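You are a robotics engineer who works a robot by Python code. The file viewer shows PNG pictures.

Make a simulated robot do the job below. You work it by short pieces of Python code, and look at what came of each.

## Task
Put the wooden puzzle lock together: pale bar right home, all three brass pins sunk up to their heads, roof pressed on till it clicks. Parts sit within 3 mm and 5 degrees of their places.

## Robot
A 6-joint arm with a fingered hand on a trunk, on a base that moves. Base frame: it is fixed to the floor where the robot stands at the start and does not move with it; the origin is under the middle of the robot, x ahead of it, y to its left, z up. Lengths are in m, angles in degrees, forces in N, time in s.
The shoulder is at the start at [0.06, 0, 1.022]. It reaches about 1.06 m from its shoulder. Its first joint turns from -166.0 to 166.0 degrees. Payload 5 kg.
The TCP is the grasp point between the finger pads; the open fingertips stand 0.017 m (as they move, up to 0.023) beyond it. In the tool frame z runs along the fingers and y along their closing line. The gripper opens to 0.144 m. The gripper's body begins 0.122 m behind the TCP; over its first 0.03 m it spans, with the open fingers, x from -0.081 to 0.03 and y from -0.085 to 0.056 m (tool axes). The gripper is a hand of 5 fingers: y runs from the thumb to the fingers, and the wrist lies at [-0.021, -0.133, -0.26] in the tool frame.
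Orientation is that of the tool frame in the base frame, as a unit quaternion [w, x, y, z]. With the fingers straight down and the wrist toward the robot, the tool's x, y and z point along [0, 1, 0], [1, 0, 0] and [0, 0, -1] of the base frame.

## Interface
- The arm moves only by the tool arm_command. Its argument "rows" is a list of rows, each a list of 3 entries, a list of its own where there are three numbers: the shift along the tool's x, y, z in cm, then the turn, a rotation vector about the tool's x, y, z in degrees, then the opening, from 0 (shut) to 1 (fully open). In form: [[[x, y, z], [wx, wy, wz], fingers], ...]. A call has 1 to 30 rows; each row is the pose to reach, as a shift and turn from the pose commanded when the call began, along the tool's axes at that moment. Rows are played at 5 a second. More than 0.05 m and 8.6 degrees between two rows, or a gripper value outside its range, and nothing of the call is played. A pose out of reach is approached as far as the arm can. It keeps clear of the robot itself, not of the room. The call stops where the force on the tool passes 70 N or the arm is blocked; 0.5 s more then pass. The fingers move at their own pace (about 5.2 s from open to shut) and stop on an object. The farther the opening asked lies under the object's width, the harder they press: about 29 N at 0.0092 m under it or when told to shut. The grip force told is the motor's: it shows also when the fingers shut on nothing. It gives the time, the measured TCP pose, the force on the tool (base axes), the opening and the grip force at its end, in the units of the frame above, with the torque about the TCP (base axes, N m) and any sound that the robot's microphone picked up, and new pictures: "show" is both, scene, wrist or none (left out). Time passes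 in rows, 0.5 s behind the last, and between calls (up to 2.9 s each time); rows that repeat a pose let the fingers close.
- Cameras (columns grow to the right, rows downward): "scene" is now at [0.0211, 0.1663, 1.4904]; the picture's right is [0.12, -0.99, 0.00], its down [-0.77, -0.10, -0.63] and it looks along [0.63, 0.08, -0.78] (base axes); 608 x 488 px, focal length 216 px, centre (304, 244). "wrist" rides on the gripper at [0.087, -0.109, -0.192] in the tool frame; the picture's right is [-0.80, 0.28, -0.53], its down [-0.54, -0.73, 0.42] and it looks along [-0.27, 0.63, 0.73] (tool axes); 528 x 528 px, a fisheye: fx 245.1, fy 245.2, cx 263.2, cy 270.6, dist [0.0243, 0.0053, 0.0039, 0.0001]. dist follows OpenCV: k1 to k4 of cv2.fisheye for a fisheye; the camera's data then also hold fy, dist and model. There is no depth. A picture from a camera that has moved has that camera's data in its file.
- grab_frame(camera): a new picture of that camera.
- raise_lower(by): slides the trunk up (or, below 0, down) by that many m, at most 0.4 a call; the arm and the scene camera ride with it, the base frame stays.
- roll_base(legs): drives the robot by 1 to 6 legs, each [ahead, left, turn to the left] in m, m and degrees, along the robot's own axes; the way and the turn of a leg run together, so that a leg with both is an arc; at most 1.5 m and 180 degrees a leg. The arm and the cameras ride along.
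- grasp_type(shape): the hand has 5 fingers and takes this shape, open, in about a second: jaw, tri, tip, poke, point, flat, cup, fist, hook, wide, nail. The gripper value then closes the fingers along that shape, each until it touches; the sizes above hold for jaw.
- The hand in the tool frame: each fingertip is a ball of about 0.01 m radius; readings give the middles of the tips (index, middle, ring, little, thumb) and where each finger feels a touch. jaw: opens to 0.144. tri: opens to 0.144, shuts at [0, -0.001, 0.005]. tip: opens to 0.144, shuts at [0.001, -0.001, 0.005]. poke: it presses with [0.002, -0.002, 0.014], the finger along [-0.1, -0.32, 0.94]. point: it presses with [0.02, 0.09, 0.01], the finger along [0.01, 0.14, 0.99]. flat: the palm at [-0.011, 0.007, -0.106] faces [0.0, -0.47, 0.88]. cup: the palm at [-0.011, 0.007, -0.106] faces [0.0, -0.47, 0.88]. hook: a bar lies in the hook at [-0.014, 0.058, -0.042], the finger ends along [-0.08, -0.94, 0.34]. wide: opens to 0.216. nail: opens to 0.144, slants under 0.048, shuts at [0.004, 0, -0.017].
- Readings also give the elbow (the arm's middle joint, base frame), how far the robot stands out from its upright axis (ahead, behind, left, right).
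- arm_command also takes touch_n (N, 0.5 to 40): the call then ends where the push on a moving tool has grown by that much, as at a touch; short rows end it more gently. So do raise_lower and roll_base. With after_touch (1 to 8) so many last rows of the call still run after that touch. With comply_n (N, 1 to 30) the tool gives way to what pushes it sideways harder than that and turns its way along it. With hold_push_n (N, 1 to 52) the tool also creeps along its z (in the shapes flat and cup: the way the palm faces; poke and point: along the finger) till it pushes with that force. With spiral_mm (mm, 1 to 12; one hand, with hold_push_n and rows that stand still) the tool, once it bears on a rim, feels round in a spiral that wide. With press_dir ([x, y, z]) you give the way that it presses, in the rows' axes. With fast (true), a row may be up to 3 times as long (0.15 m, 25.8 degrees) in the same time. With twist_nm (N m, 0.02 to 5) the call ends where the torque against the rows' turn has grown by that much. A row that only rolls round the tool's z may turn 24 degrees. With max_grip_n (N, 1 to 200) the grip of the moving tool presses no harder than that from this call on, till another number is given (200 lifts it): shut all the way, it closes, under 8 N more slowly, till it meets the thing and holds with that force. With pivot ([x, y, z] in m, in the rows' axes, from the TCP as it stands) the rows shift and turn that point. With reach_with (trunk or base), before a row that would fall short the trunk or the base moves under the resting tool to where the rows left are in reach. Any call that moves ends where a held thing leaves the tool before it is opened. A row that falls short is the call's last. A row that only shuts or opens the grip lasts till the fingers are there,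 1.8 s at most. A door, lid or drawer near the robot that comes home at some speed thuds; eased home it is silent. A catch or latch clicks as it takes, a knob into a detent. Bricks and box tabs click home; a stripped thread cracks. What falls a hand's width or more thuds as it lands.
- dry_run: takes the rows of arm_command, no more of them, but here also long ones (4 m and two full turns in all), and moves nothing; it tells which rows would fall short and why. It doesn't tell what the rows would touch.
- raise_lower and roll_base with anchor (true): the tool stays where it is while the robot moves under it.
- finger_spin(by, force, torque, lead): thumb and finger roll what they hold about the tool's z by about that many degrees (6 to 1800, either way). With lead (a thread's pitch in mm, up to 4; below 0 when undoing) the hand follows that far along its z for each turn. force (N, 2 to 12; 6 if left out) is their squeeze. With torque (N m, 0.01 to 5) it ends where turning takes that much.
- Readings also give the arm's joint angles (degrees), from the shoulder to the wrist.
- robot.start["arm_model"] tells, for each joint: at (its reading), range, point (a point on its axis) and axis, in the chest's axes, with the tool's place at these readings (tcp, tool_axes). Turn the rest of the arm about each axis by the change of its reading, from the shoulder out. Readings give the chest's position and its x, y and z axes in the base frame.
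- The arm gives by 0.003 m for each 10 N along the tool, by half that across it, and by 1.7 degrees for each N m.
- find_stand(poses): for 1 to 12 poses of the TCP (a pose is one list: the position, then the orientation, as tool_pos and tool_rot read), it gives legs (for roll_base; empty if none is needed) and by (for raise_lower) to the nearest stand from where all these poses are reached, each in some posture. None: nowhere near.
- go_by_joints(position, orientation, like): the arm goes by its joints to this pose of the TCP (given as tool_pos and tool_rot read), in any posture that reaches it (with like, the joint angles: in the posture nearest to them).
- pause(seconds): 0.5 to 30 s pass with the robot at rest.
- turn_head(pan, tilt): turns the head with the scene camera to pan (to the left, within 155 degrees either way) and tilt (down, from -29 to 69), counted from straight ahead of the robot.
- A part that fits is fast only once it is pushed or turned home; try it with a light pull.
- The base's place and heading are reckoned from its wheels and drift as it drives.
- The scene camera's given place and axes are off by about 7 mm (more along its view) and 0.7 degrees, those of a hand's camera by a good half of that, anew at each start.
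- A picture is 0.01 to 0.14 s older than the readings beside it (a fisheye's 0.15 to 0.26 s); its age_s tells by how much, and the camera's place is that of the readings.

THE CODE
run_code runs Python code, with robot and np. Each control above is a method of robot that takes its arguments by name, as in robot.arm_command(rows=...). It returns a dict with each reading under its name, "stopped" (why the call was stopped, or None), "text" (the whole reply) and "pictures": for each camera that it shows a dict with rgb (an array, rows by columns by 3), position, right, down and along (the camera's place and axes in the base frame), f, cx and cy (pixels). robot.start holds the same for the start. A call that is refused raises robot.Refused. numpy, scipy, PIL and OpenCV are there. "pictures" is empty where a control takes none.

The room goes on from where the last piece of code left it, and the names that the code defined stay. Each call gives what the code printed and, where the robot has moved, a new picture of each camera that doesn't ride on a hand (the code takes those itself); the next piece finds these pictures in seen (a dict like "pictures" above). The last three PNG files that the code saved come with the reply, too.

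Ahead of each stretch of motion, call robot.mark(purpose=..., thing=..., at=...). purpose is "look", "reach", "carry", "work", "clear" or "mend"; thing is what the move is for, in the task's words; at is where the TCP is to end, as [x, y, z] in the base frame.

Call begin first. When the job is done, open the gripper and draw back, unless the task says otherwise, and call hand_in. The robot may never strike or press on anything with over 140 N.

Request:
begin()

```text
The code runs in /workdir/runs/start0.
t: 0.0
tool_pos: [0.4842, -0.065, 1.0587]
tool_rot: [0.001, 0.707, 0.707, -0.001]
contact_force: [0.6, 0.7, -0.6]
torque: [0.01, -0.01, -0.03]
grip_width: 0.1436
grasp_force: 0.0
shape: jaw
fingertips: [[0.0086, 0.081, 0.0049], [-0.0163, 0.0825, 0.0052], [-0.0387, 0.0823, 0.0008], [-0.0617, 0.0798, -0.0256], [0.0001, -0.0834, 0.0019]]
joint angles: [16.7, -23.9, 0.0, 125.1, 0.9, 51.1, -37.4]
elbow: [-0.043, 0.0307, 1.3601]
trunk travel left (down, up): [-0.431, 0.159]
robot x, y, heading: [0.0019, -0.0001, -0.1]
stands out: [0.591, 0.319, 0.319, 0.319]
chest position: [0.001, 0.0002, 1.0212]
chest axes: [[1.0, 0.0, -0.0002], [0.0, 1.0, -0.0003], [0.0002, 0.0003, 1.0]]
head pan, tilt: [7.1, 50.8]
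at 0 s; pictures: scene
```

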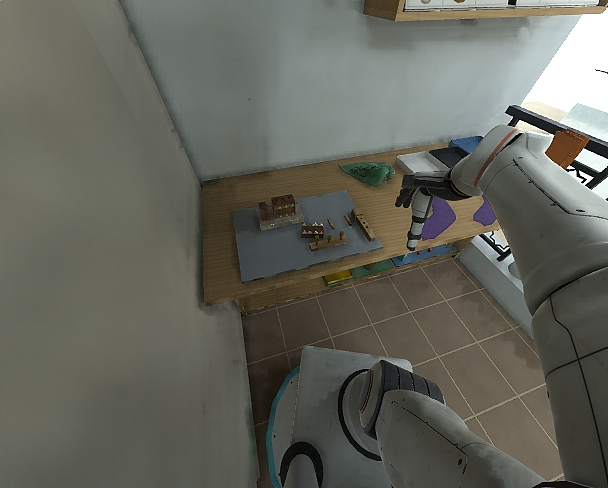

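```python
from PIL import Image
import cv2
print(robot.start.keys())
print(robot.start['arm_model'])
p=robot.start['pictures']['scene']
print({k:v for k,v in p.items() if k!='rgb'})
def crop(p,box,s,name):
    im=Image.fromarray(p['rgb'] if isinstance(p,dict) else p).crop(box)
    im=im.resize((im.width*s,im.height*s),Image.BICUBIC); im.save(name)
crop(p,(220,175,400,295),6,'a.png')
r=robot.grab_frame(camera='wrist')
w=r['pictures']['wrist']
print({k:v for k,v in w.items() if k!='rgb'})
crop(w,(0,0,528,528),2,'b.png')
```

```text
dict_keys(['stopped', 'text', 't', 'tool_pos', 'tool_rot', 'contact_force', 'torque', 'grip_width', 'grasp_force', 'shape', 'fingertips', 'joint angles', 'elbow', 'trunk travel left (down, up)', 'robot x, y, heading', 'stands out', 'chest position', 'chest axes', 'head pan, tilt', 'pictures', 'arm_model'])
{'at': [16.67, -23.93, 0.0, 125.12, 0.95, 51.15, -37.39], 'range': [[-164.0, 164.0], [-84.0, 118.0], [0.0, 0.0], [2.0, 147.0], [-164.0, 164.0], [-164.0, 164.0], [-172.0, 172.0]], 'point': [[0.0598, -0.0002, -0.1714], [0.0598, -0.0003, 0.0003], [0.0185, 0.012, 0.0972], [-0.0435, 0.0305, 0.3394], [0.0872, -0.0086, 0.3524], [0.3494, -0.0871, 0.2983], [0.3915, -0.0871, 0.2424]], 'axis': [[0.0002, 0.0003, -1.0], [0.2868, 0.958, 0.0003], [0.0, 0.0, 0.0], [0.2868, 0.958, 0.0003], [0.9398, -0.2813, -0.194], [0.7211, 0.6879, -0.0827], [0.6019, 0.0002, -0.7985]], 'slides': [False, False, False, False, False, False, False], 'tcp': [0.4828, -0.0657, 0.0381], 'tool_axes': [[0.0002, 1.0, 0.0004], [1.0, -0.0002, 0.0002], [0.0002, 0.0004, -1.0]]}
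{'position': array([0.0211, 0.1663, 1.4904]), 'right': array([ 1.237e-01, -9.923e-01,  3.000e-04]), 'down': array([-0.7693, -0.096 , -0.6317]), 'along': array([ 0.6268,  0.0779, -0.7752]), 'f': 216.3, 'cx': 304.0, 'cy': 244.0, 'age_s': 0.037}
{'position': array([0.376 , 0.0221, 1.2482]), 'right': array([ 0.2841, -0.7966,  0.5335]), 'down': array([-0.7258, -0.5424, -0.4234]), 'along': array([ 0.6266, -0.2669, -0.7322]), 'f': 245.1, 'cx': 263.2, 'cy': 270.6, 'fy': 245.2, 'dist': array([0.0243, 0.0053, 0.0039, 0.0001]), 'model': 'fisheye', 'age_s': 0.235}
at 0 s; pictures: a.png, b.png
```

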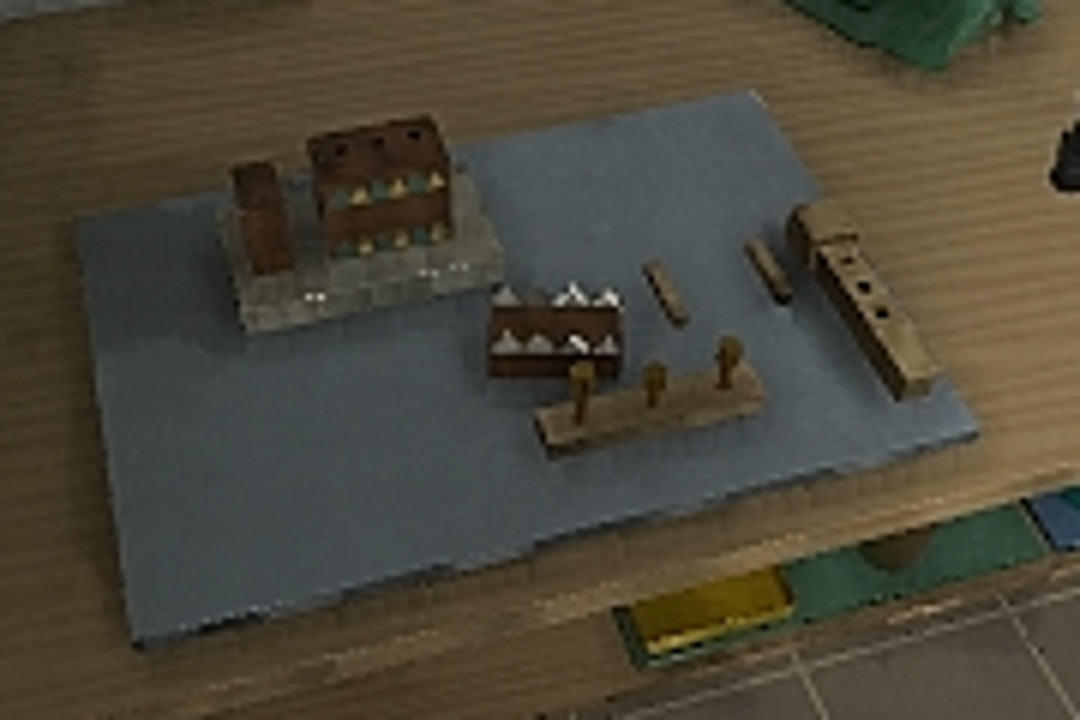

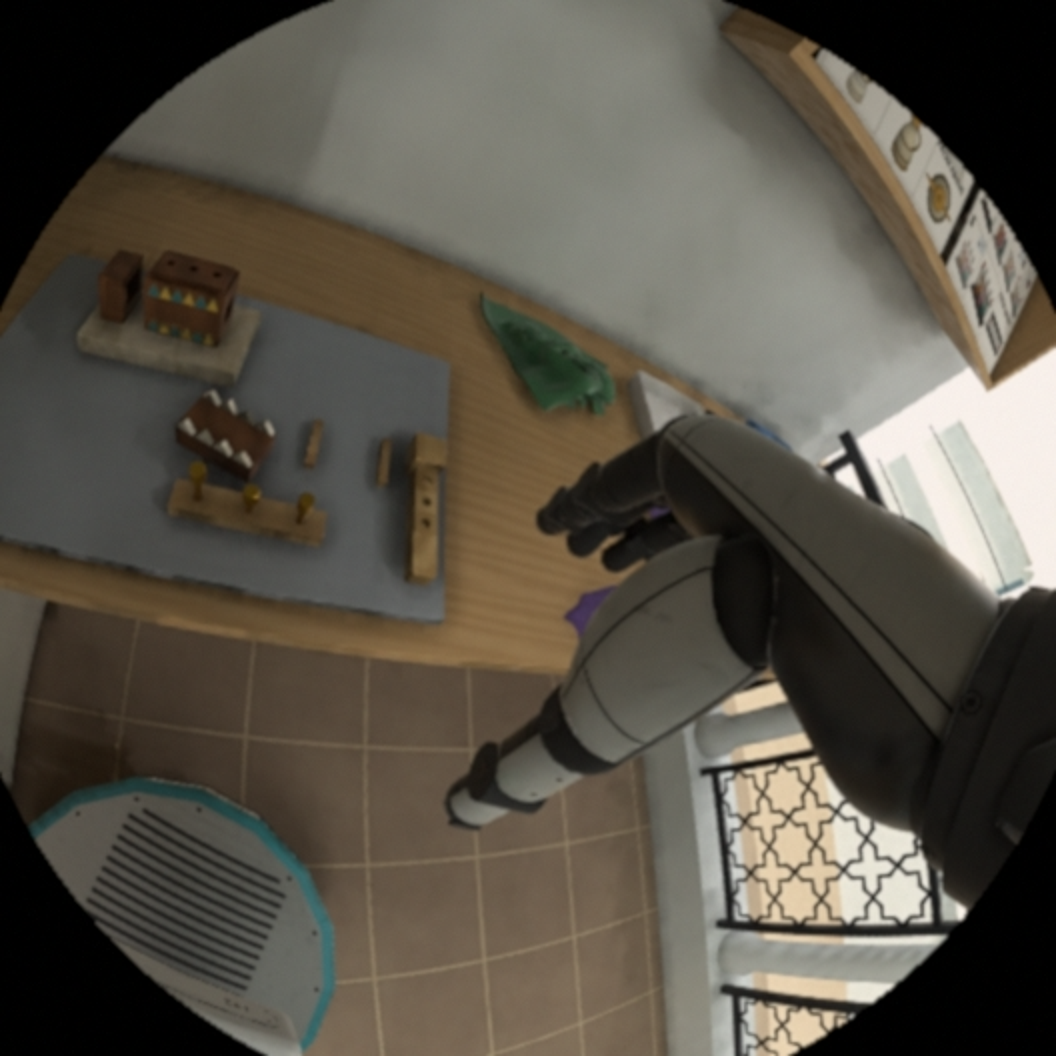

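```python
from scipy.spatial.transform import Rotation as Rot
from scipy.optimize import least_squares
np.set_printoptions(precision=4,suppress=True,linewidth=150)
def grab(cam,n=6):
    ps=[robot.grab_frame(camera=cam)['pictures'][cam] for i in range(n)]
    q=dict(ps[-1]); q['f32']=np.mean([a['rgb'].astype(np.float32) for a in ps],0); q['rgb']=q['f32'].round().astype(np.uint8)
    return q
def ray(p,u,v):
    if p.get('model')=='fisheye':
        x=(u-p['cx'])/p['f']; y=(v-p['cy'])/p['fy']; td=np.hypot(x,y); k=p['dist']; t=td
        for i in range(20): t=td/(1+k[0]*t**2+k[1]*t**4+k[2]*t**6+k[3]*t**8)
        s=np.sin(t)/max(td,1e-9); d=np.array([x*s,y*s,np.cos(t)])
    else:
        d=np.array([(u-p['cx'])/p['f'],(v-p['cy'])/p['f'],1.])
    d=d[0]*p['right']+d[1]*p['down']+d[2]*p['along']
    return np.array(p['position']),d/np.linalg.norm(d)
def proj(p,X):
    X=np.asarray(X,float); d=X-p['position']
    x=d@p['right'];y=d@p['down'];z=d@p['along']
    if p.get('model')=='fisheye':
        r=np.hypot(x,y); t=np.arctan2(r,z);k=p['dist']; td=t*(1+k[0]*t**2+k[1]*t**4+k[2]*t**6+k[3]*t**8)
        return np.stack([p['cx']+p['f']*td*x/np.maximum(r,1e-9),p['cy']+p['fy']*td*y/np.maximum(r,1e-9)],-1)
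    return np.stack([p['cx']+p['f']*x/z,p['cy']+p['f']*y/z],-1)
def onz(p,u,v,z):
    o,d=ray(p,u,v); return o+d*(z-o[2])/d[2]
def tri(*obs):
    A=np.zeros((3,3));b=np.zeros(3);rs=[]
    for p,u,v in obs:
        o,d=ray(p,u,v);M=np.eye(3)-np.outer(d,d);A+=M;b+=M@o;rs.append((o,M))
    X=np.linalg.solve(A,b)
    return X,[round(float(np.linalg.norm(M@(X-o))),4) for o,M in rs]
from PIL import ImageDraw
def zoom(p,box,s,name,gain=1.0,gamma=1.0,step=10,marks=None):
    a=p.get('f32',p['rgb']).astype(np.float32)[box[1]:box[3],box[0]:box[2]]
    a=cv2.resize(a,None,fx=s,fy=s,interpolation=cv2.INTER_CUBIC)
    a=(np.clip(a*gain/255,0,1)**gamma*255).astype(np.uint8)
    im=Image.fromarray(a);d=ImageDraw.Draw(im)
    for u in range((box[0]//step+1)*step,box[2],step):
        x=(u-box[0]+.5)*s; d.line([x,0,x,6],fill='yellow'); d.text((x-8,7),str(u),fill='yellow')
    for v in range((box[1]//step+1)*step,box[3],step):
        y=(v-box[1]+.5)*s; d.line([0,y,6,y],fill='yellow'); d.text((8,y-5),str(v),fill='yellow')
    if marks is not None:
        for u,v in marks:
            x=(u-box[0]+.5)*s;y=(v-box[1]+.5)*s; d.ellipse([x-2,y-2,x+2,y+2],outline='red')
    im.save(name)
S0=grab('scene',12);W0=grab('wrist',12)
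zoom(S0,(250,185,385,260),9,'a.png',1.5,0.9)
zoom(W0,(30,115,140,200),10,'b.png',1.7,0.9)
zoom(W0,(75,185,235,300),7,'c.png',1.6,0.9)
```

```text
at 0 s; pictures: a.png, b.png, c.png
```

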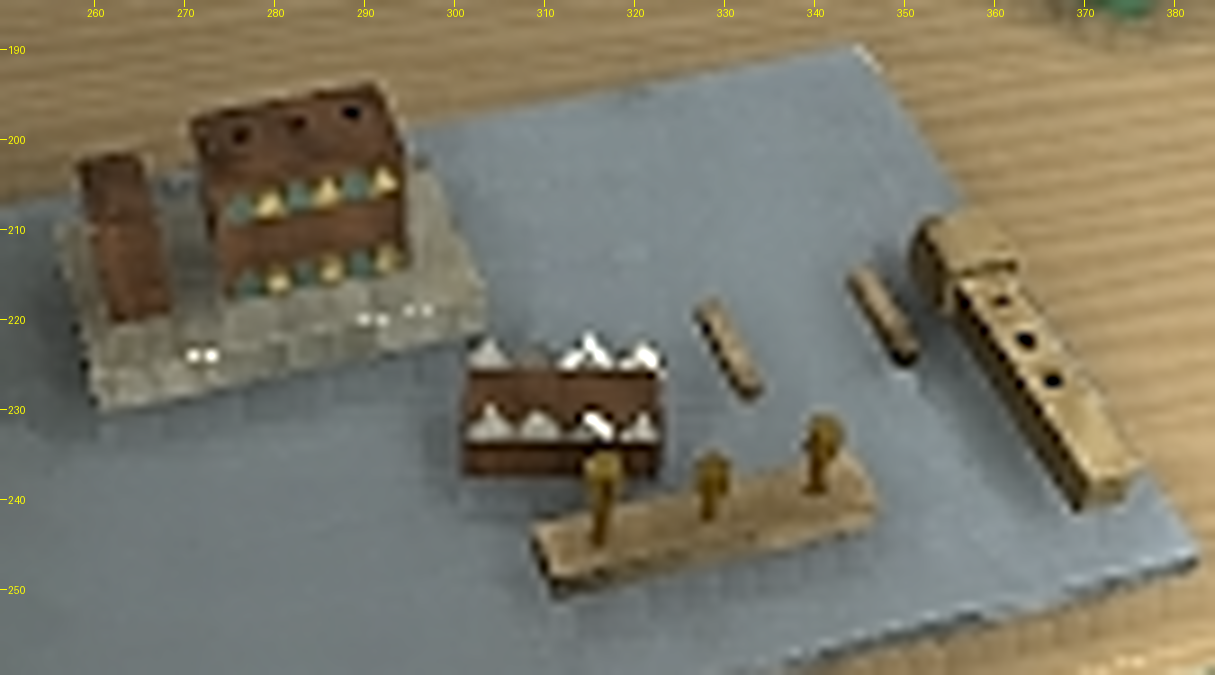

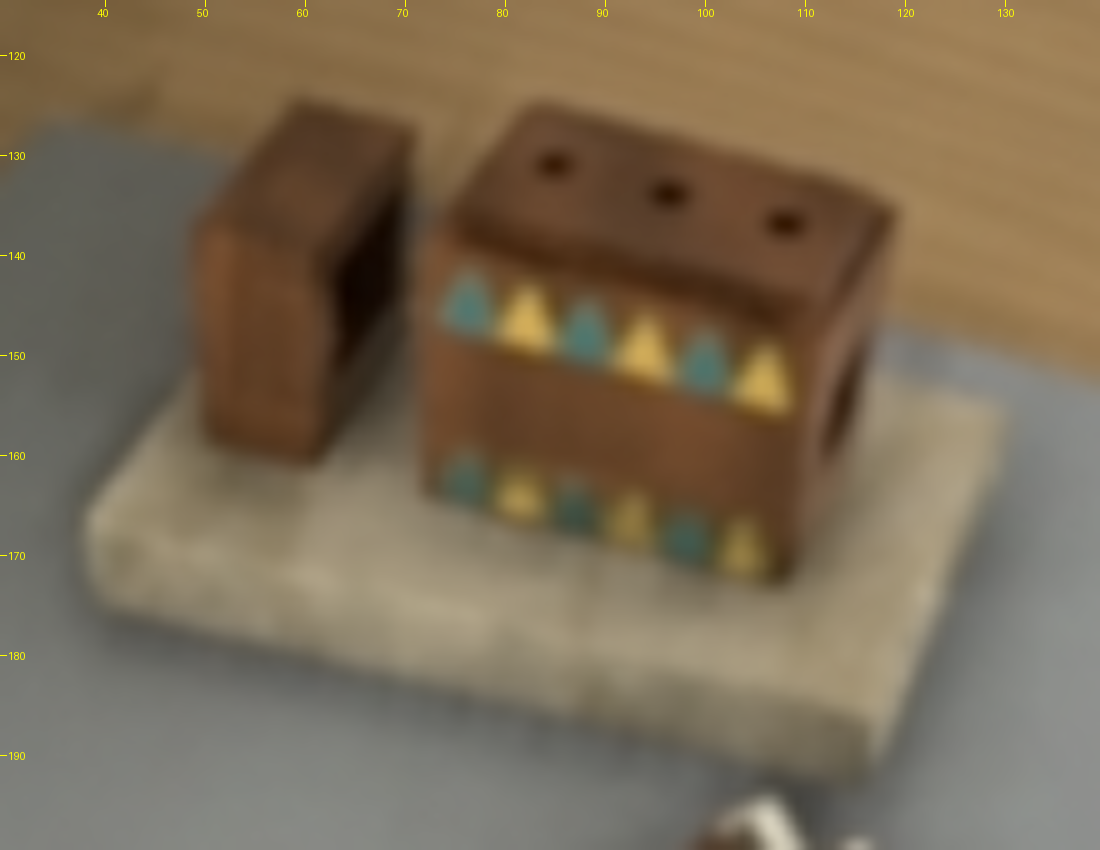

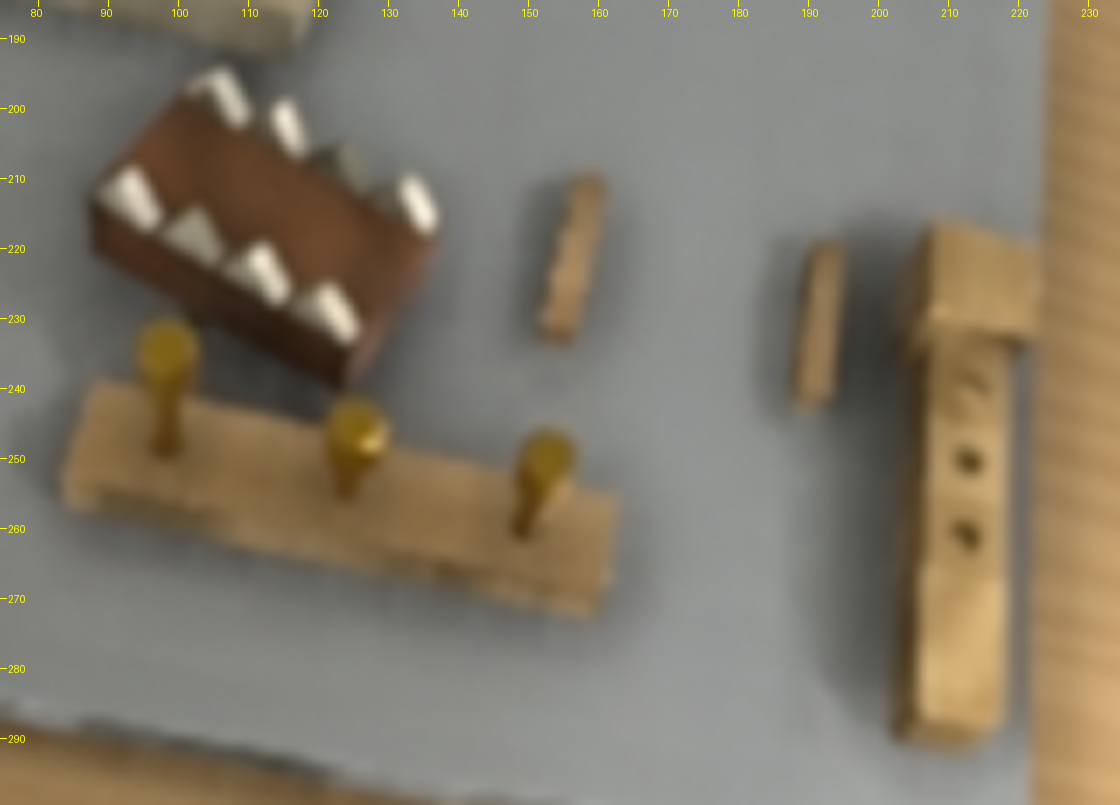

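```python
def s_(x,y): return (S0,250+x/9-.5,185+y/9-.5)
def b_(x,y): return (W0,30+x/10-.5,115+y/10-.5)
def c_(x,y): return (W0,75+x/7-.5,185+y/7-.5)
pts={'h1':(s_(240,135),b_(554,165)),'h2':(s_(297,124),b_(669,193)),'h3':(s_(351,113),b_(786,223)),
'hous_bl':(s_(190,116),b_(530,100)),'hous_br':(s_(378,83),b_(900,207)),'hous_fr_bot':(s_(411,268),b_(792,587)),'hous_fl_bot':(s_(226,300),b_(422,495)),
'base_fr_top':(s_(486,295),b_(885,722)),'base_fl_bot':(s_(98,412),b_(97,605)),
'pinL':(s_(603,464),c_(167,346)),'pinM':(s_(712,465),c_(357,425)),'pinR':(s_(825,428),c_(548,455)),
'pinLb':(s_(598,542),c_(166,452)),'pinMb':(s_(708,517),c_(345,492)),'pinRb':(s_(816,490),c_(523,532)),
'bh1':(s_(1002,301),c_(972,383)),'bh2':(s_(1026,340),c_(969,461)),'bh3':(s_(1053,380),c_(966,535)),
'bar_tipL':(s_(1088,478),c_(919,722)),'bar_tipR':(s_(1138,468),c_(1003,730)),'bar_tipLb':(s_(1080,510),c_(893,742)),
'knob_bl':(s_(928,217),c_(935,218)),'knob_fr':(s_(1018,260),c_(1037,330)),
'roof_flb':(s_(461,475),c_(92,250)),'roof_frb':(s_(660,478),c_(345,392)),
'st1a':(s_(708,303),c_(592,178)),'st1b':(s_(752,388),c_(556,332)),
'matFR':(s_(1198,558),(W0,221.5,309.5)),'matBR':(s_(860,45),(W0,224.5,182))}
for k,v in pts.items(): print(k,*tri(*v))
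```

```text
h1 [0.7087 0.3677 0.9102] [0.0026, 0.0026]
h2 [0.7194 0.3431 0.9107] [0.0025, 0.0025]
h3 [0.7322 0.32   0.9091] [0.0025, 0.0025]
hous_bl [0.7268 0.3961 0.904 ] [0.0025, 0.0025]
hous_br [0.7611 0.3122 0.9044] [0.0029, 0.0029]
hous_fr_bot [0.7163 0.2918 0.8307] [0.0014, 0.0014]
hous_fl_bot [0.6794 0.3759 0.8319] [0.0031, 0.0031]
base_fr_top [0.7063 0.2528 0.8247] [0.0028, 0.0028]
base_fl_bot [0.6219 0.4282 0.8071] [0.0032, 0.0032]
pinL [0.5636 0.1844 0.8709] [0.0028, 0.0028]
pinM [0.5847 0.1381 0.8535] [0.0025, 0.0025]
pinR [0.6023 0.0911 0.865 ] [0.0022, 0.0022]
pinLb [0.5621 0.1843 0.821 ] [0.0025, 0.0025]
pinMb [0.5819 0.1371 0.8223] [0.0021, 0.0021]
pinRb [0.5998 0.0901 0.827 ] [0.002, 0.002]
bh1 [0.7206 0.0064 0.8393] [0.0008, 0.0008]
bh2 [ 0.6972 -0.005   0.837 ] [0.0016, 0.0016]
bh3 [ 0.6734 -0.0159  0.8367] [0.0011, 0.0011]
bar_tipL [ 0.6097 -0.0282  0.8411] [0.0028, 0.0028]
bar_tipR [ 0.6255 -0.0521  0.8341] [0.0018, 0.0018]
bar_tipLb [ 0.6121 -0.0288  0.8176] [0.0011, 0.0011]
knob_bl [0.7476 0.045  0.8634] [0.0015, 0.0015]
knob_fr [ 0.7574 -0.0031  0.8346] [0.0006, 0.0006]
roof_flb [0.6065 0.2516 0.8051] [0.0027, 0.0027]
roof_frb [0.6145 0.16   0.8082] [0.0019, 0.0019]
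st1a [0.721  0.1447 0.8193] [0.0021, 0.0021]
st1b [0.6651 0.1205 0.82  ] [0.0025, 0.0025]
matFR [ 0.61   -0.0869  0.795 ] [0.001, 0.001]
matBR [0.952  0.0704 0.8074] [0.003, 0.003]
at 0 s; pictures: none, as the robot has not moved
```

```python
for uv in [(201,181),(440,143),(205,303),(480,231)]: print(uv,onz(S0,*uv,0.80))
print('shelf',tri((S0,396,21),(W0,807/2,55/2)))
def Rq(q): return Rot.from_quat([q[1],q[2],q[3],q[0]])
def qR(R): q=R.as_quat(); return [q[3],q[0],q[1],q[2]]
R0=Rot.from_matrix(np.array([[0,1,0],[1,0,0],[0,0,-1.]]).T)
def Ryaw(a): return Rot.from_euler('z',a,degrees=True)*R0
st={'p':np.array(robot.start['tool_pos']),'R':Rq(robot.start['tool_rot']),'g':1.0,'r':robot.start}
def mkrows(poses):
    Ri=st['R'].inv()
    return [[(Ri.apply(np.array(p)-st['p'])*100).tolist(),np.degrees((Ri*R).as_rotvec()).tolist(),float(g)] for p,R,g in poses]
from scipy.spatial.transform import Slerp
def path(wps,v=0.035,w=7.0,ease=True,smooth=0):
    # wps: list of (p,R,g); resampled polyline with rounded corners
    P=[st['p']]+[np.array(a[0],float) for a in wps];Rs=[st['R']]+[a[1] for a in wps];G=[st['g']]+[a[2] for a in wps]
    T=[0]
    for i in range(1,len(P)):
        T.append(T[-1]+max(np.linalg.norm(P[i]-P[i-1])/v,np.degrees((Rs[i-1].inv()*Rs[i]).magnitude())/w,1e-3))
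    T=np.array(T);P=np.array(P);sl=Slerp(T,Rot.concatenate(Rs))
    n=int(np.ceil(T[-1]))
    if ease and n>=2:
        n+=2; wt=np.ones(n); wt[0]=wt[-1]=1/3; wt[1]=wt[-2]=2/3
    else: wt=np.ones(max(n,1))
    ts=np.minimum(np.cumsum(wt)/wt.sum()*T[-1],T[-1])
    out=[]
    for t in ts:
        h=min(smooth,t,T[-1]-t); tt=np.clip(np.linspace(t-h,t+h,9),0,T[-1])
        p=np.array([np.interp(tt,T,P[:,k]).mean() for k in range(3)])
        out.append((p,sl(tt).mean(),float(np.interp(t,T,G))))
    return out
log=[]
def show(r):
    R=Rq(r['tool_rot']); e=(R*R0.inv()).as_euler('ZYX',degrees=True)
    print('t',r['t'],'stop',r['stopped'],'pos',r['tool_pos'],'ypr',e.round(2),'F',r['contact_force'],'T',r['torque'],'w',r['grip_width'],'gf',r['grasp_force'])
    print('  tips',r.get('fingertips'),'J',r.get('joint angles'))
    for k in r:
        if k not in robot.start: print('  ',k,r[k])
def run(poses,**kw):
    rows=mkrows(poses); r=robot.arm_command(rows=rows,**kw)
    if r['stopped'] or any(k in kw for k in('hold_push_n','comply_n')):
        st['p']=np.array(r['tool_pos']);st['R']=Rq(r['tool_rot'])
    else: st['p']=np.array(poses[-1][0],float);st['R']=poses[-1][1]
    st['g']=poses[-1][2];st['r']=r;log.append(r);show(r);return r
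def snap(n=6):
    q=grab('wrist',n); q['tp']=np.array(st['r']['tool_pos']);q['tR']=Rq(st['r']['tool_rot']);q['cp']=st['p'].copy();q['cR']=st['R'];q['tips']=np.array(st['r']['fingertips']);return q
W0['tp']=st['p'].copy();W0['tR']=st['R'];W0['cp']=st['p'].copy();W0['cR']=st['R'];W0['tips']=np.array(robot.start['fingertips'])
test=[((0.76,0.02,0.97),Ryaw(60),.6),((0.75,0.02,0.90),Ryaw(115),.6),((0.75,0.02,0.83),Ryaw(115),.6),((0.75,0.02,0.90),Ryaw(115),.6),((0.83,0.13,0.9),Ryaw(26),.6),((0.75,0.28,0.87),Ryaw(26),.6),((0.56,0.18,0.87),Ryaw(26),.6),((0.71,0.37,0.97),Ryaw(26),.6)]
print(robot.dry_run(rows=mkrows(test))['text'])
```

```text
(201, 181) [0.9457 0.8416 0.8   ]
(440, 143) [ 1.5511 -0.5545  0.8   ]
(205, 303) [0.2836 0.5349 0.8   ]
(480, 231) [ 0.7459 -0.5117  0.8   ]
shelf (array([ 1.0533, -0.0121,  1.4057]), [0.0068, 0.0068])
would fall short: row 2, 3, 4, 5 (row 2: the arm is stretched; short by 0.009 m and 8.0 degrees; another posture of the arm reaches the last pose; with reach_with the robot looks for a place from which the rows are in reach)
fingertips at the last pose, as now bent (base frame): [[0.778, 0.413, 0.967], [0.79, 0.391, 0.966], [0.801, 0.371, 0.972], [0.807, 0.35, 0.998], [0.634, 0.333, 0.969]]
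at 0 s; pictures: scene
```

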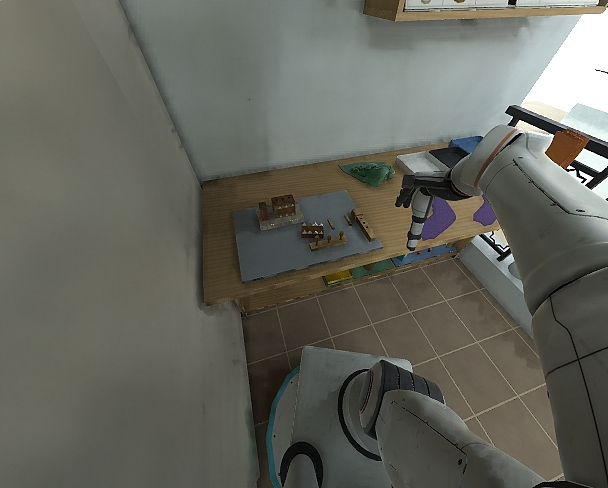

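```python
am=robot.start['arm_model']
AT=np.array(am['at']);PT=np.array(am['point']);AX=np.array(am['axis']);RG=np.array(am['range']);idx=[0,1,3,4,5,6]
def fk(q):
    R=Rot.identity();t=np.zeros(3);js=[]
    for i in idx:
        js.append(R.apply(PT[i])+t)
        Ri=Rot.from_rotvec(AX[i]/np.linalg.norm(AX[i])*np.radians(q[i]-AT[i]))
        t=t+R.apply(PT[i]-Ri.apply(PT[i]));R=R*Ri
    return R.apply(am['tcp'])+t,R*Rot.from_matrix(np.array(am['tool_axes']).T),np.array(js)
def ik(p,R,q0,chest=(0.001,0,1.0212),hd=0):
    Rc=Rot.from_euler('z',hd,degrees=True);pl=Rc.inv().apply(np.array(p)-chest);Rl=Rc.inv()*R
    def f(x):
        q=np.zeros(7);q[idx]=x;a,b,_=fk(q);return np.r_[a-pl,(b*Rl.inv()).as_rotvec()*.2]
    s=least_squares(f,np.clip(np.array(q0)[idx],RG[idx,0]+.1,RG[idx,1]-.1),bounds=(RG[idx,0],RG[idx,1]),x_scale=50);q=np.zeros(7);q[idx]=s.x
    return q,np.linalg.norm(s.fun)
test=[((0.62,0.0,1.0),Ryaw(30),.6),((0.76,0.02,0.97),Ryaw(60),.6),((0.75,0.02,0.90),Ryaw(115),.6),((0.75,0.02,0.83),Ryaw(115),.6),((0.78,0.05,0.90),Ryaw(70),.6),((0.83,0.12,0.87),Ryaw(26),.6),((0.75,0.28,0.87),Ryaw(26),.6),((0.56,0.18,0.87),Ryaw(26),.6),((0.6,0.09,0.87),Ryaw(26),.6),((0.63,0.2,0.82),Ryaw(5),.6),((0.71,0.37,0.97),Ryaw(26),.6)]
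for ch in [(0,0,1.0212),(0.10,0,1.0212),(0.10,0,0.9),(0.12,0,0.85),(0.12,0,0.75),(0,0,1.15)]:
    q=AT.copy();print(ch)
    for p,R,g in test:
        q,e=ik(p,R,q,ch);print('   ',p,q.round(0),round(e,4))
print(robot.find_stand(poses=[list(p)+qR(R) for p,R,g in test]))
```

```text
(0, 0, 1.0212)
    (0.62, 0.0, 1.0) [ 11.   4.   0. 107.  20.  52. -74.] 0.0
    (0.76, 0.02, 0.97) [   9.   39.    0.   63.   14.   81. -103.] 0.0
    (0.75, 0.02, 0.9) [   7.   73.    0.   12.  -23.  144. -171.] 0.0095
    (0.75, 0.02, 0.83) [   7.   79.    0.   12.  -19.  137. -169.] 0.0038
    (0.78, 0.05, 0.9) [   7.   78.    0.    2.   -5.  119. -113.] 0.0298
    (0.83, 0.12, 0.87) [ -4.  79.   0.   2. -13.  93. -52.] 0.0541
    (0.75, 0.28, 0.87) [-19.  78.   0.   2. -25.  99. -39.] 0.0804
    (0.56, 0.18, 0.87) [-15.   5.   0. 126.  25.  16. -41.] 0.0
    (0.6, 0.09, 0.87) [ -2.   9.   0. 122.  38.  24. -68.] 0.0
    (0.63, 0.2, 0.82) [ -21.   19.    0.  116.  137.  -15. -117.] 0.0
    (0.71, 0.37, 0.97) [ -32.   26.    0.   85.  164.  -33. -145.] 0.0333
(0.1, 0, 1.0212)
    (0.62, 0.0, 1.0) [ 13. -11.   0. 123.  22.  53. -78.] 0.0
    (0.76, 0.02, 0.97) [  11.   21.    0.   89.   19.   73. -108.] 0.0
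    (0.75, 0.02, 0.9) [   8.   43.    0.   65.   -7.  114. -165.] 0.0
    (0.75, 0.02, 0.83) [   8.   47.    0.   69.   -3.  105. -164.] 0.0
    (0.78, 0.05, 0.9) [   8.   31.    0.   85.   21.   73. -118.] 0.0
    (0.83, 0.12, 0.87) [ -4.  27.   0.  96.  23.  30. -54.] 0.0
    (0.75, 0.28, 0.87) [-23.  21.   0. 104.   1.  20. -13.] 0.0
    (0.56, 0.18, 0.87) [-20. -10.   0. 142.  16.  13. -28.] 0.0
    (0.6, 0.09, 0.87) [ -2.  -6.   0. 139.  42.  22. -71.] 0.0
    (0.63, 0.2, 0.82) [-26.   7.   0. 133. 116. -16. -92.] 0.0
    (0.71, 0.37, 0.97) [ -37.   14.    0.  101.  164.  -32. -142.] 0.02
(0.1, 0, 0.9)
    (0.62, 0.0, 1.0) [ 13. -14.   0. 108.   9.  71. -72.] 0.0
    (0.76, 0.02, 0.97) [  11.   19.    0.   76.   10.   89. -103.] 0.0
    (0.75, 0.02, 0.9) [   8.   41.    0.   52.  -19.  135. -170.] 0.0
    (0.75, 0.02, 0.83) [   8.   41.    0.   61.  -11.  122. -166.] 0.0
    (0.78, 0.05, 0.9) [   8.   26.    0.   75.   12.   88. -113.] 0.0
    (0.83, 0.12, 0.87) [ -4.  20.   0.  88.   9.  45. -46.] 0.0
    (0.75, 0.28, 0.87) [-23.  14.   0.  96.  -6.  38. -15.] 0.0
    (0.56, 0.18, 0.87) [-20. -21.   0. 132.  -2.  37. -21.] 0.0
    (0.6, 0.09, 0.87) [ -2. -17.   0. 129.  14.  41. -51.] 0.0
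    (0.63, 0.2, 0.82) [-26.  -5.   0. 126. -37.  31.  35.] 0.0
    (0.71, 0.37, 0.97) [-34.  13.   0.  84. -21.  55.  -4.] 0.0
(0.12, 0, 0.85)
    (0.62, 0.0, 1.0) [ 14. -16.   0. 103.   5.  79. -72.] 0.0
    (0.76, 0.02, 0.97) [  11.   16.    0.   73.    6.   96. -103.] 0.0
    (0.75, 0.02, 0.9) [   8.   36.    0.   52.  -23.  142. -172.] 0.0015
    (0.75, 0.02, 0.83) [   8.   36.    0.   62.  -14.  127. -168.] 0.0
    (0.78, 0.05, 0.9) [   8.   22.    0.   74.    9.   93. -112.] 0.0
    (0.83, 0.12, 0.87) [ -5.  16.   0.  87.   5.  51. -44.] 0.0
    (0.75, 0.28, 0.87) [-24.   9.   0.  95. -10.  45. -15.] 0.0
    (0.56, 0.18, 0.87) [-21. -26.   0. 129.  -7.  47. -20.] 0.0
    (0.6, 0.09, 0.87) [ -2. -22.   0. 126.   7.  50. -48.] 0.0
    (0.63, 0.2, 0.82) [-28. -12.   0. 125. -35.  40.  28.] 0.0
    (0.71, 0.37, 0.97) [-35.  10.   0.  80. -24.  63.  -6.] 0.0
(0.12, 0, 0.75)
    (0.62, 0.0, 1.0) [ 14. -12.   0.  85.  -3.  95. -71.] 0.0
    (0.76, 0.02, 0.97) [  11.   21.    0.   51.   -3.  115. -102.] 0.0
    (0.75, 0.02, 0.9) [   8.   34.    0.   42.  -29.  153. -172.] 0.0243
    (0.75, 0.02, 0.83) [   8.   36.    0.   49.  -25.  146. -172.] 0.0074
    (0.78, 0.05, 0.9) [   8.   24.    0.   56.    1.  110. -111.] 0.0
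    (0.83, 0.12, 0.87) [ -5.  16.   0.  73.  -3.  67. -44.] 0.0
    (0.75, 0.28, 0.87) [-24.   9.   0.  82. -15.  62. -19.] 0.0
    (0.56, 0.18, 0.87) [-21. -26.   0. 115. -13.  63. -23.] 0.0
    (0.6, 0.09, 0.87) [ -2. -23.   0. 113.  -1.  66. -47.] 0.0
    (0.63, 0.2, 0.82) [-28. -15.   0. 113. -33.  56.  16.] 0.0
    (0.71, 0.37, 0.97) [-35.  15.   0.  60. -29.  82. -14.] 0.0
(0, 0, 1.15)
    (0.62, 0.0, 1.0) [ 11.  13.   0. 116.  40.  36. -88.] 0.0
    (0.76, 0.02, 0.97) [   9.   44.    0.   72.   24.   67. -109.] 0.0
    (0.75, 0.02, 0.9) [   7.   83.    0.   12.  -16.  131. -167.] 0.002
    (0.75, 0.02, 0.83) [   7.   88.    0.   12.  -12.  123. -165.] 0.0033
    (0.78, 0.05, 0.9) [   7.   88.    0.    2.    1.  110. -114.] 0.0371
    (0.83, 0.12, 0.87) [ -3.  89.   0.   2.  -7.  82. -51.] 0.0604
    (0.75, 0.28, 0.87) [-19.  88.   0.   2. -20.  88. -36.] 0.0878
    (0.56, 0.18, 0.87) [-14.  90.   0.   2. -34. 124. -59.] 0.2083
    (0.6, 0.09, 0.87) [ -1.  91.   0.   2. -25. 123. -72.] 0.1921
    (0.63, 0.2, 0.82) [-21.  93.   0.   2. -45. 109. -19.] 0.1687
    (0.71, 0.37, 0.97) [-28.  80.   0.   2. -30.  97. -28.] 0.0834
{'stopped': None, 'text': 'legs: [[0.15, -0.075, 0.0]]\nby: 0.0', 'legs': [[0.15, -0.075, 0.0]], 'by': 0.0, 'pictures': {}}
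at 0 s; pictures: scene
```

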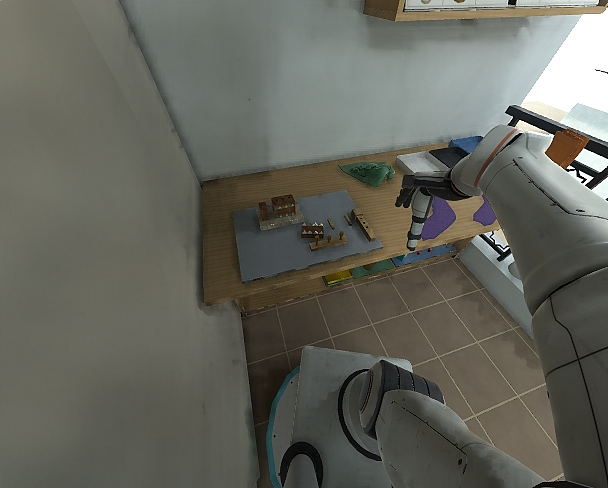

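```python
for ch in [(0.12,-0.06,0.9),(0.12,-0.08,0.88),(0.13,-0.06,0.93)]:
    q=AT.copy();print(ch)
    for p,R,g in test:
        q,e=ik(p,R,q,ch);print('   ',p,q.round(0),round(e,4))
```

```text
(0.12, -0.06, 0.9)
    (0.62, 0.0, 1.0) [  4. -19.   0. 112.   6.  67. -60.] 0.0
    (0.76, 0.02, 0.97) [  5.  14.   0.  82.  11.  83. -97.] 0.0
    (0.75, 0.02, 0.9) [   3.   35.    0.   62.  -12.  126. -161.] 0.0
    (0.75, 0.02, 0.83) [   3.   36.    0.   69.   -5.  114. -159.] 0.0
    (0.78, 0.05, 0.9) [   2.   22.    0.   81.   15.   82. -107.] 0.0
    (0.83, 0.12, 0.87) [-11.  18.   0.  90.   4.  42. -36.] 0.0
    (0.75, 0.28, 0.87) [-30.  15.   0.  95. -14.  39.  -4.] 0.0
    (0.56, 0.18, 0.87) [-31. -19.   0. 131. -15.  36.  -0.] 0.0
    (0.6, 0.09, 0.87) [-13. -19.   0. 131.   5.  38. -32.] 0.0
    (0.63, 0.2, 0.82) [-35.  -3.   0. 124. -45.  36.  47.] 0.0
    (0.71, 0.37, 0.97) [-40.  16.   0.  79. -26.  57.   3.] 0.0
(0.12, -0.08, 0.88)
    (0.62, 0.0, 1.0) [  1. -19.   0. 110.   3.  68. -56.] 0.0
    (0.76, 0.02, 0.97) [  3.  14.   0.  80.  10.  85. -94.] 0.0
    (0.75, 0.02, 0.9) [   1.   35.    0.   59.  -12.  128. -159.] 0.0
    (0.75, 0.02, 0.83) [   1.   36.    0.   68.   -6.  116. -157.] 0.0
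    (0.78, 0.05, 0.9) [   0.   21.    0.   79.   13.   83. -104.] 0.0
    (0.83, 0.12, 0.87) [-13.  18.   0.  87.   1.  45. -32.] 0.0
    (0.75, 0.28, 0.87) [-32.  16.   0.  91. -17.  43.  -2.] 0.0
    (0.56, 0.18, 0.87) [-34. -18.   0. 128. -19.  40.   3.] 0.0
    (0.6, 0.09, 0.87) [-17. -19.   0. 128.  -1.  40. -26.] 0.0
    (0.63, 0.2, 0.82) [-38.  -3.   0. 120. -45.  41.  46.] 0.0
    (0.71, 0.37, 0.97) [-42.  19.   0.  73. -28.  62.   3.] 0.0
(0.13, -0.06, 0.93)
    (0.62, 0.0, 1.0) [  4. -20.   0. 118.   8.  62. -61.] 0.0
    (0.76, 0.02, 0.97) [  5.  12.   0.  88.  14.  79. -98.] 0.0
    (0.75, 0.02, 0.9) [   3.   33.    0.   68.   -8.  119. -160.] 0.0
    (0.75, 0.02, 0.83) [   3.   36.    0.   74.   -3.  109. -159.] 0.0
    (0.78, 0.05, 0.9) [   2.   21.    0.   87.   17.   77. -109.] 0.0
    (0.83, 0.12, 0.87) [-11.  18.   0.  95.   7.  37. -36.] 0.0
    (0.75, 0.28, 0.87) [-30.  15.   0.  99. -14.  34.  -1.] 0.0
    (0.56, 0.18, 0.87) [-32. -19.   0. 135. -16.  31.   4.] 0.0
    (0.6, 0.09, 0.87) [-14. -19.   0. 135.   8.  33. -32.] 0.0
    (0.63, 0.2, 0.82) [-36.  -2.   0. 127. -50.  33.  55.] 0.0
    (0.71, 0.37, 0.97) [-41.  15.   0.  85. -26.  52.   7.] 0.0
at 0 s; pictures: none, as the robot has not moved
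```

```python
def sync(r):
    st['p']=np.array(r['tool_pos']);st['R']=Rq(r['tool_rot']);st['r']=r;log.append(r);show(r)
robot.mark(purpose='reach',thing='pale bar',at=[0.604,-0.125,0.949])
r=robot.roll_base(legs=[[0.12,-0.06,0]]);sync(r)
r=robot.raise_lower(by=-0.11);sync(r)
r=robot.grasp_type(shape='tri');sync(r);print(r['text'])
S1=grab('scene',10);W1=snap(10)
zoom(W1,(0,0,528,528),2,'b.png',1.3,0.9,step=50)
```

```text
t 1.6 stop None pos [0.6017, -0.1252, 1.0594] ypr [ 0.    0.   -0.16] F [0.3, -0.2, -0.6] T [0.04, -0.03, 0.01] w 0.1439 gf 0.0
  tips [[0.0086, 0.081, 0.0049], [-0.0163, 0.0825, 0.0052], [-0.0387, 0.0823, 0.0008], [-0.0617, 0.0798, -0.0256], [0.0001, -0.0834, 0.0019]] J [16.6, -23.9, 0.0, 125.1, 0.9, 51.2, -37.3]
t 3.5 stop None pos [0.6024, -0.1249, 0.9495] ypr [ 0.    0.   -0.16] F [-0.9, 0.3, -0.8] T [-0.01, 0.0, -0.03] w 0.1439 gf 0.1
  tips [[0.0086, 0.081, 0.0049], [-0.0163, 0.0825, 0.0052], [-0.0387, 0.0823, 0.0008], [-0.0617, 0.0798, -0.0256], [0.0001, -0.0834, 0.0019]] J [16.6, -23.9, 0.0, 125.1, 0.9, 51.2, -37.3]
t 4.4 stop None pos [0.6022, -0.125, 0.9493] ypr [ 0.    0.   -0.16] F [0.4, 0.2, 0.2] T [-0.03, -0.03, 0.01] w 0.1422 gf 0.1
  tips [[0.0116, 0.08, 0.0053], [-0.0126, 0.0822, 0.0067], [-0.0352, -0.0105, -0.0728], [-0.0517, -0.0115, -0.0794], [0.0001, -0.0834, 0.0019]] J [16.6, -24.0, 0.0, 125.1, 0.8, 51.1, -37.2]
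t: 4.4
tool_pos: [0.6022, -0.125, 0.9493]
tool_rot: [0.001, 0.707, 0.707, -0.001]
contact_force: [0.4, 0.2, 0.2]
torque: [-0.03, -0.03, 0.01]
grip_width: 0.1422
grasp_force: 0.1
shape: tri
fingertips: [[0.0116, 0.08, 0.0053], [-0.0126, 0.0822, 0.0067], [-0.0352, -0.0105, -0.0728], [-0.0517, -0.0115, -0.0794], [0.0001, -0.0834, 0.0019]]
joint angles: [16.6, -24.0, 0.0, 125.1, 0.8, 51.1, -37.2]
elbow: [0.0761, -0.0273, 1.25]
trunk travel left (down, up): [-0.321, 0.269]
robot x, y, heading: [0.1208, -0.0614, 0.1]
stands out: [0.591, 0.319, 0.319, 0.319]
chest position: [0.1194, -0.0596, 0.9123]
chest axes: [[1.0, 0.0002, -0.0002], [-0.0002, 1.0, -0.0003], [0.0002, 0.0003, 1.0]]
head pan, tilt: [7.1, 50.8]
at 4 s; pictures: scene, b.png
```

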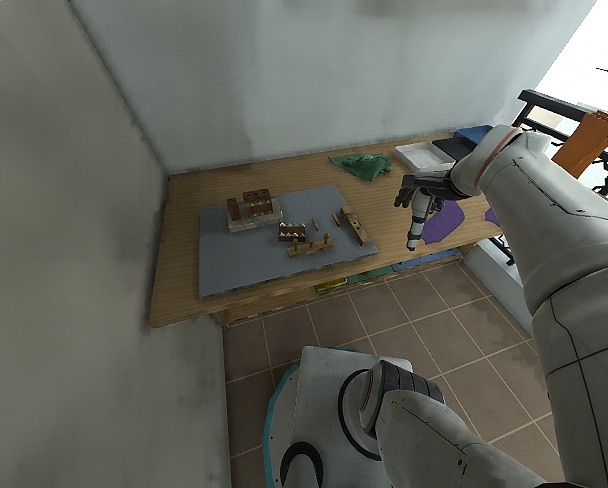

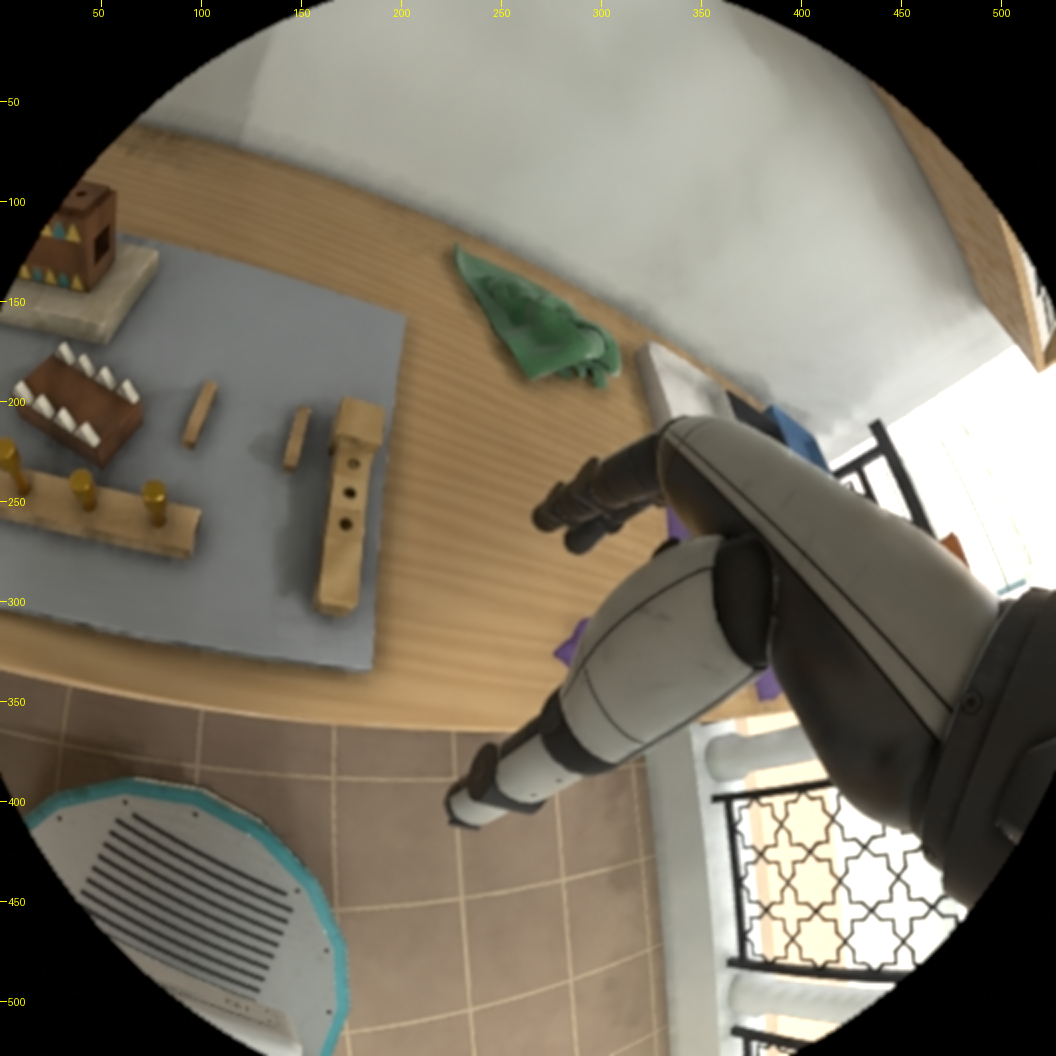

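```python
robot.mark(purpose='reach',thing='pale bar',at=[0.755,0.02,0.925])
r=run(path([((0.755,0.015,0.925),Ryaw(55),0.68)]))
W2=snap(10);S2=grab('scene',6)
zoom(W2,(0,0,528,528),2,'b.png',1.3,0.9,step=50)
c=proj(W2,[0.695,-0.005,0.838]).astype(int)
zoom(W2,(c[0]-90,c[1]-80,c[0]+90,c[1]+80),6,'c.png',1.3,0.9)
```

```text
t 7.0 stop None pos [0.7551, 0.0155, 0.9238] ypr [54.98 -0.18  0.18] F [0.3, 0.1, 0.1] T [0.0, -0.01, -0.01] w 0.0995 gf 0.1
  tips [[0.0118, 0.058, 0.0061], [-0.0122, 0.0598, 0.0055], [-0.0348, -0.0099, -0.0794], [-0.052, -0.0124, -0.0876], [-0.0006, -0.06, 0.0044]] J [5.3, 12.1, 0.0, 92.5, 17.4, 71.4, -94.4]
   joints allow a turn about the tool's z of [180.0, -60.0]
at 7 s; pictures: scene, b.png, c.png
```

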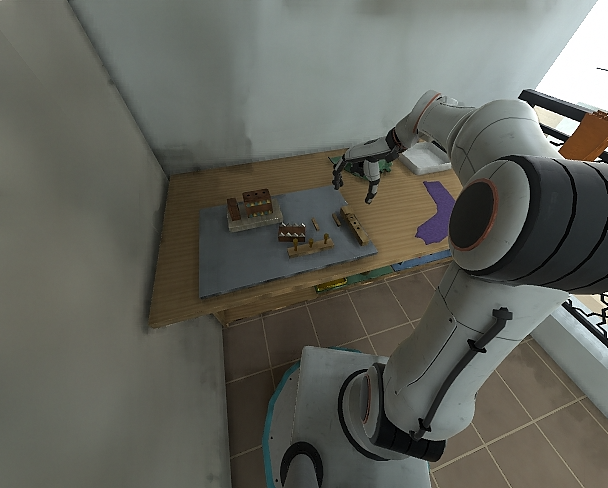

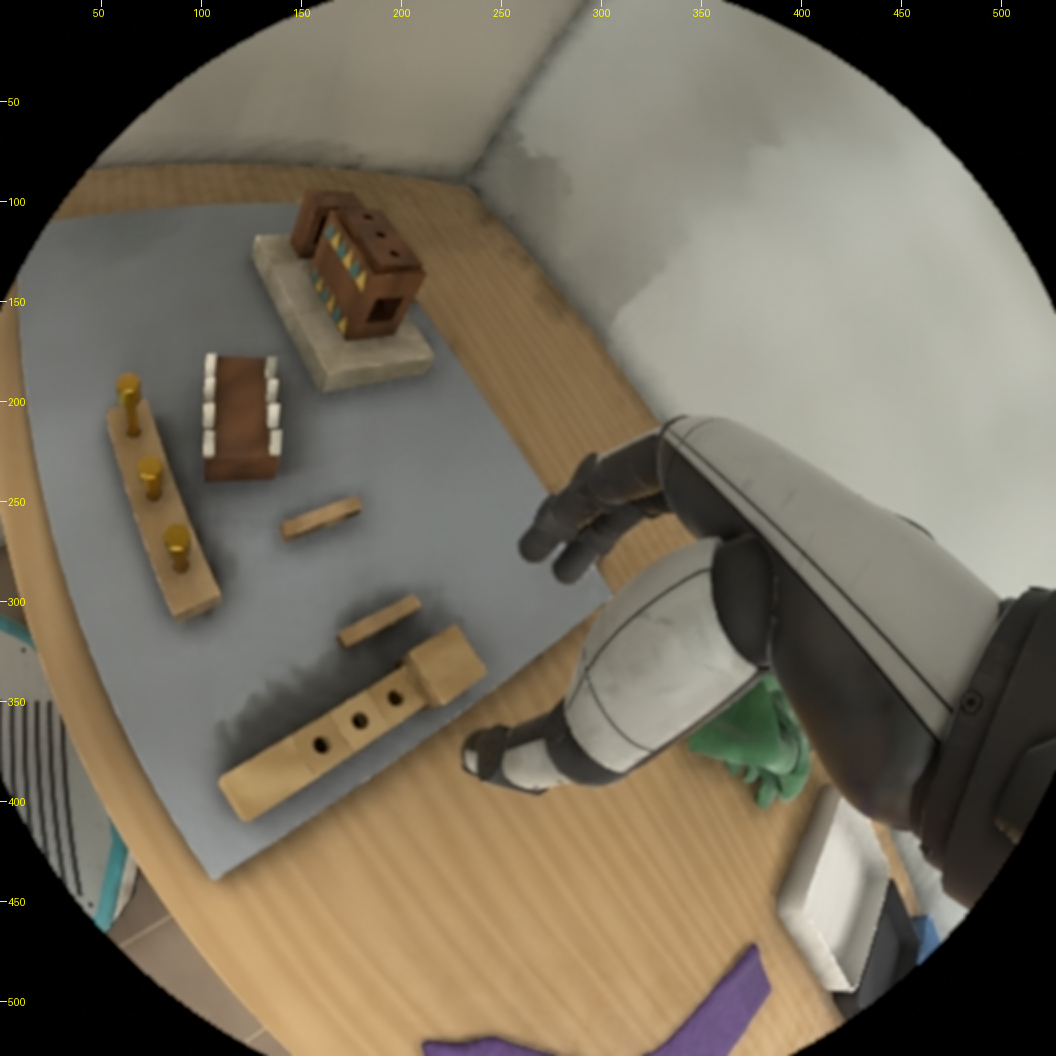

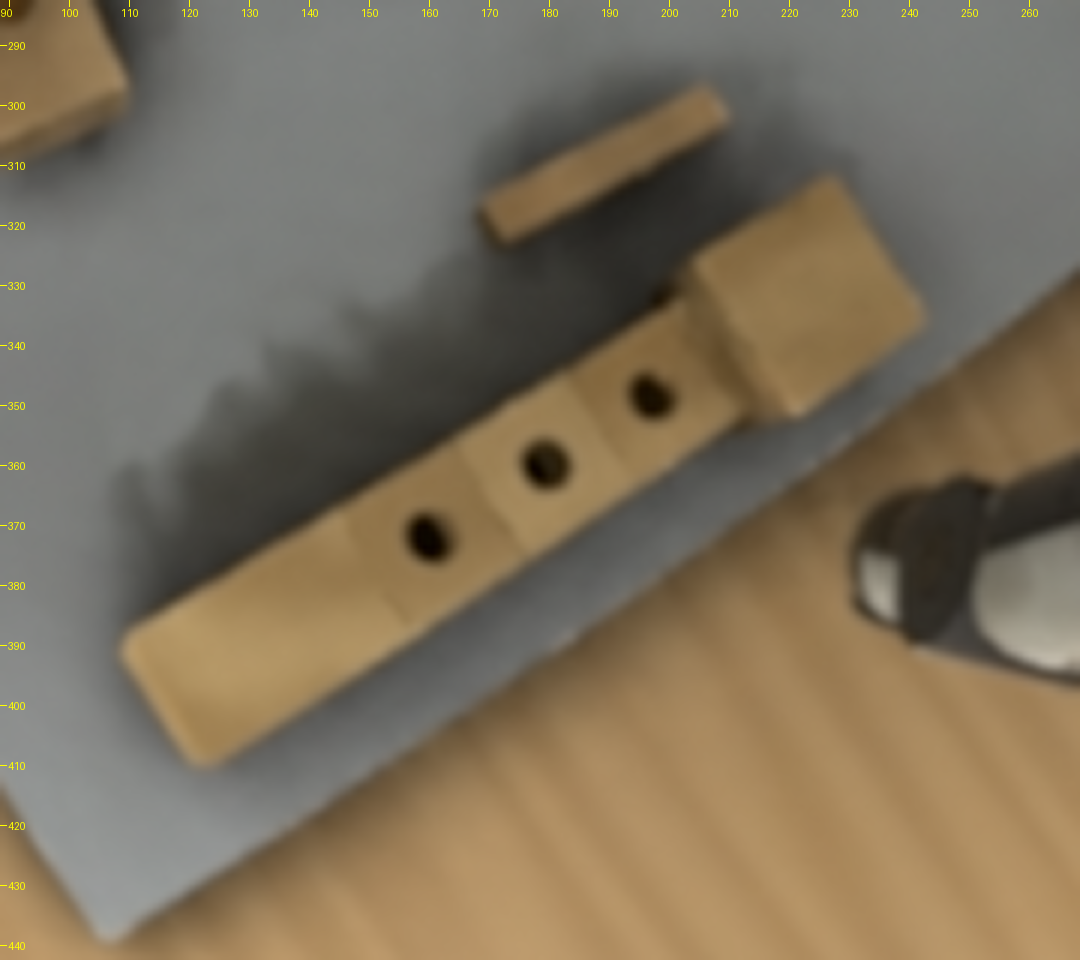

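```python
W2=snap(30)
def rect(p,O,U,V,nu,nv,res,gain=1.,gamma=1.):
    a,b=np.meshgrid(np.arange(nu[0],nu[1],res),np.arange(nv[1],nv[0],-res))
    X=np.array(O)+a[...,None]*np.array(U)+b[...,None]*np.array(V)
    uv=proj(p,X).astype(np.float32)
    im=cv2.remap(p.get('f32',p['rgb']).astype(np.float32),uv[...,0],uv[...,1],cv2.INTER_CUBIC)
    return (np.clip(im*gain/255,0,1)**gamma*255).astype(np.uint8)
def dirv(a): return np.array([np.cos(np.radians(a)),np.sin(np.radians(a)),0])
ims=[rect(p,(0.697,-0.005,0.836),dirv(25),dirv(115),(-0.06,0.06),(-0.018,0.018),0.0001,1.4,0.55) for p in (W0,W1,W2)]
Image.fromarray(np.vstack(ims)).save('a.png')
zoom(W2,(120,88,220,200),9,'b.png',1.8,0.8)
zoom(W1,(0,80,90,180),10,'c.png',1.8,0.8)
```

```text
at 7 s; pictures: a.png, b.png, c.png
```

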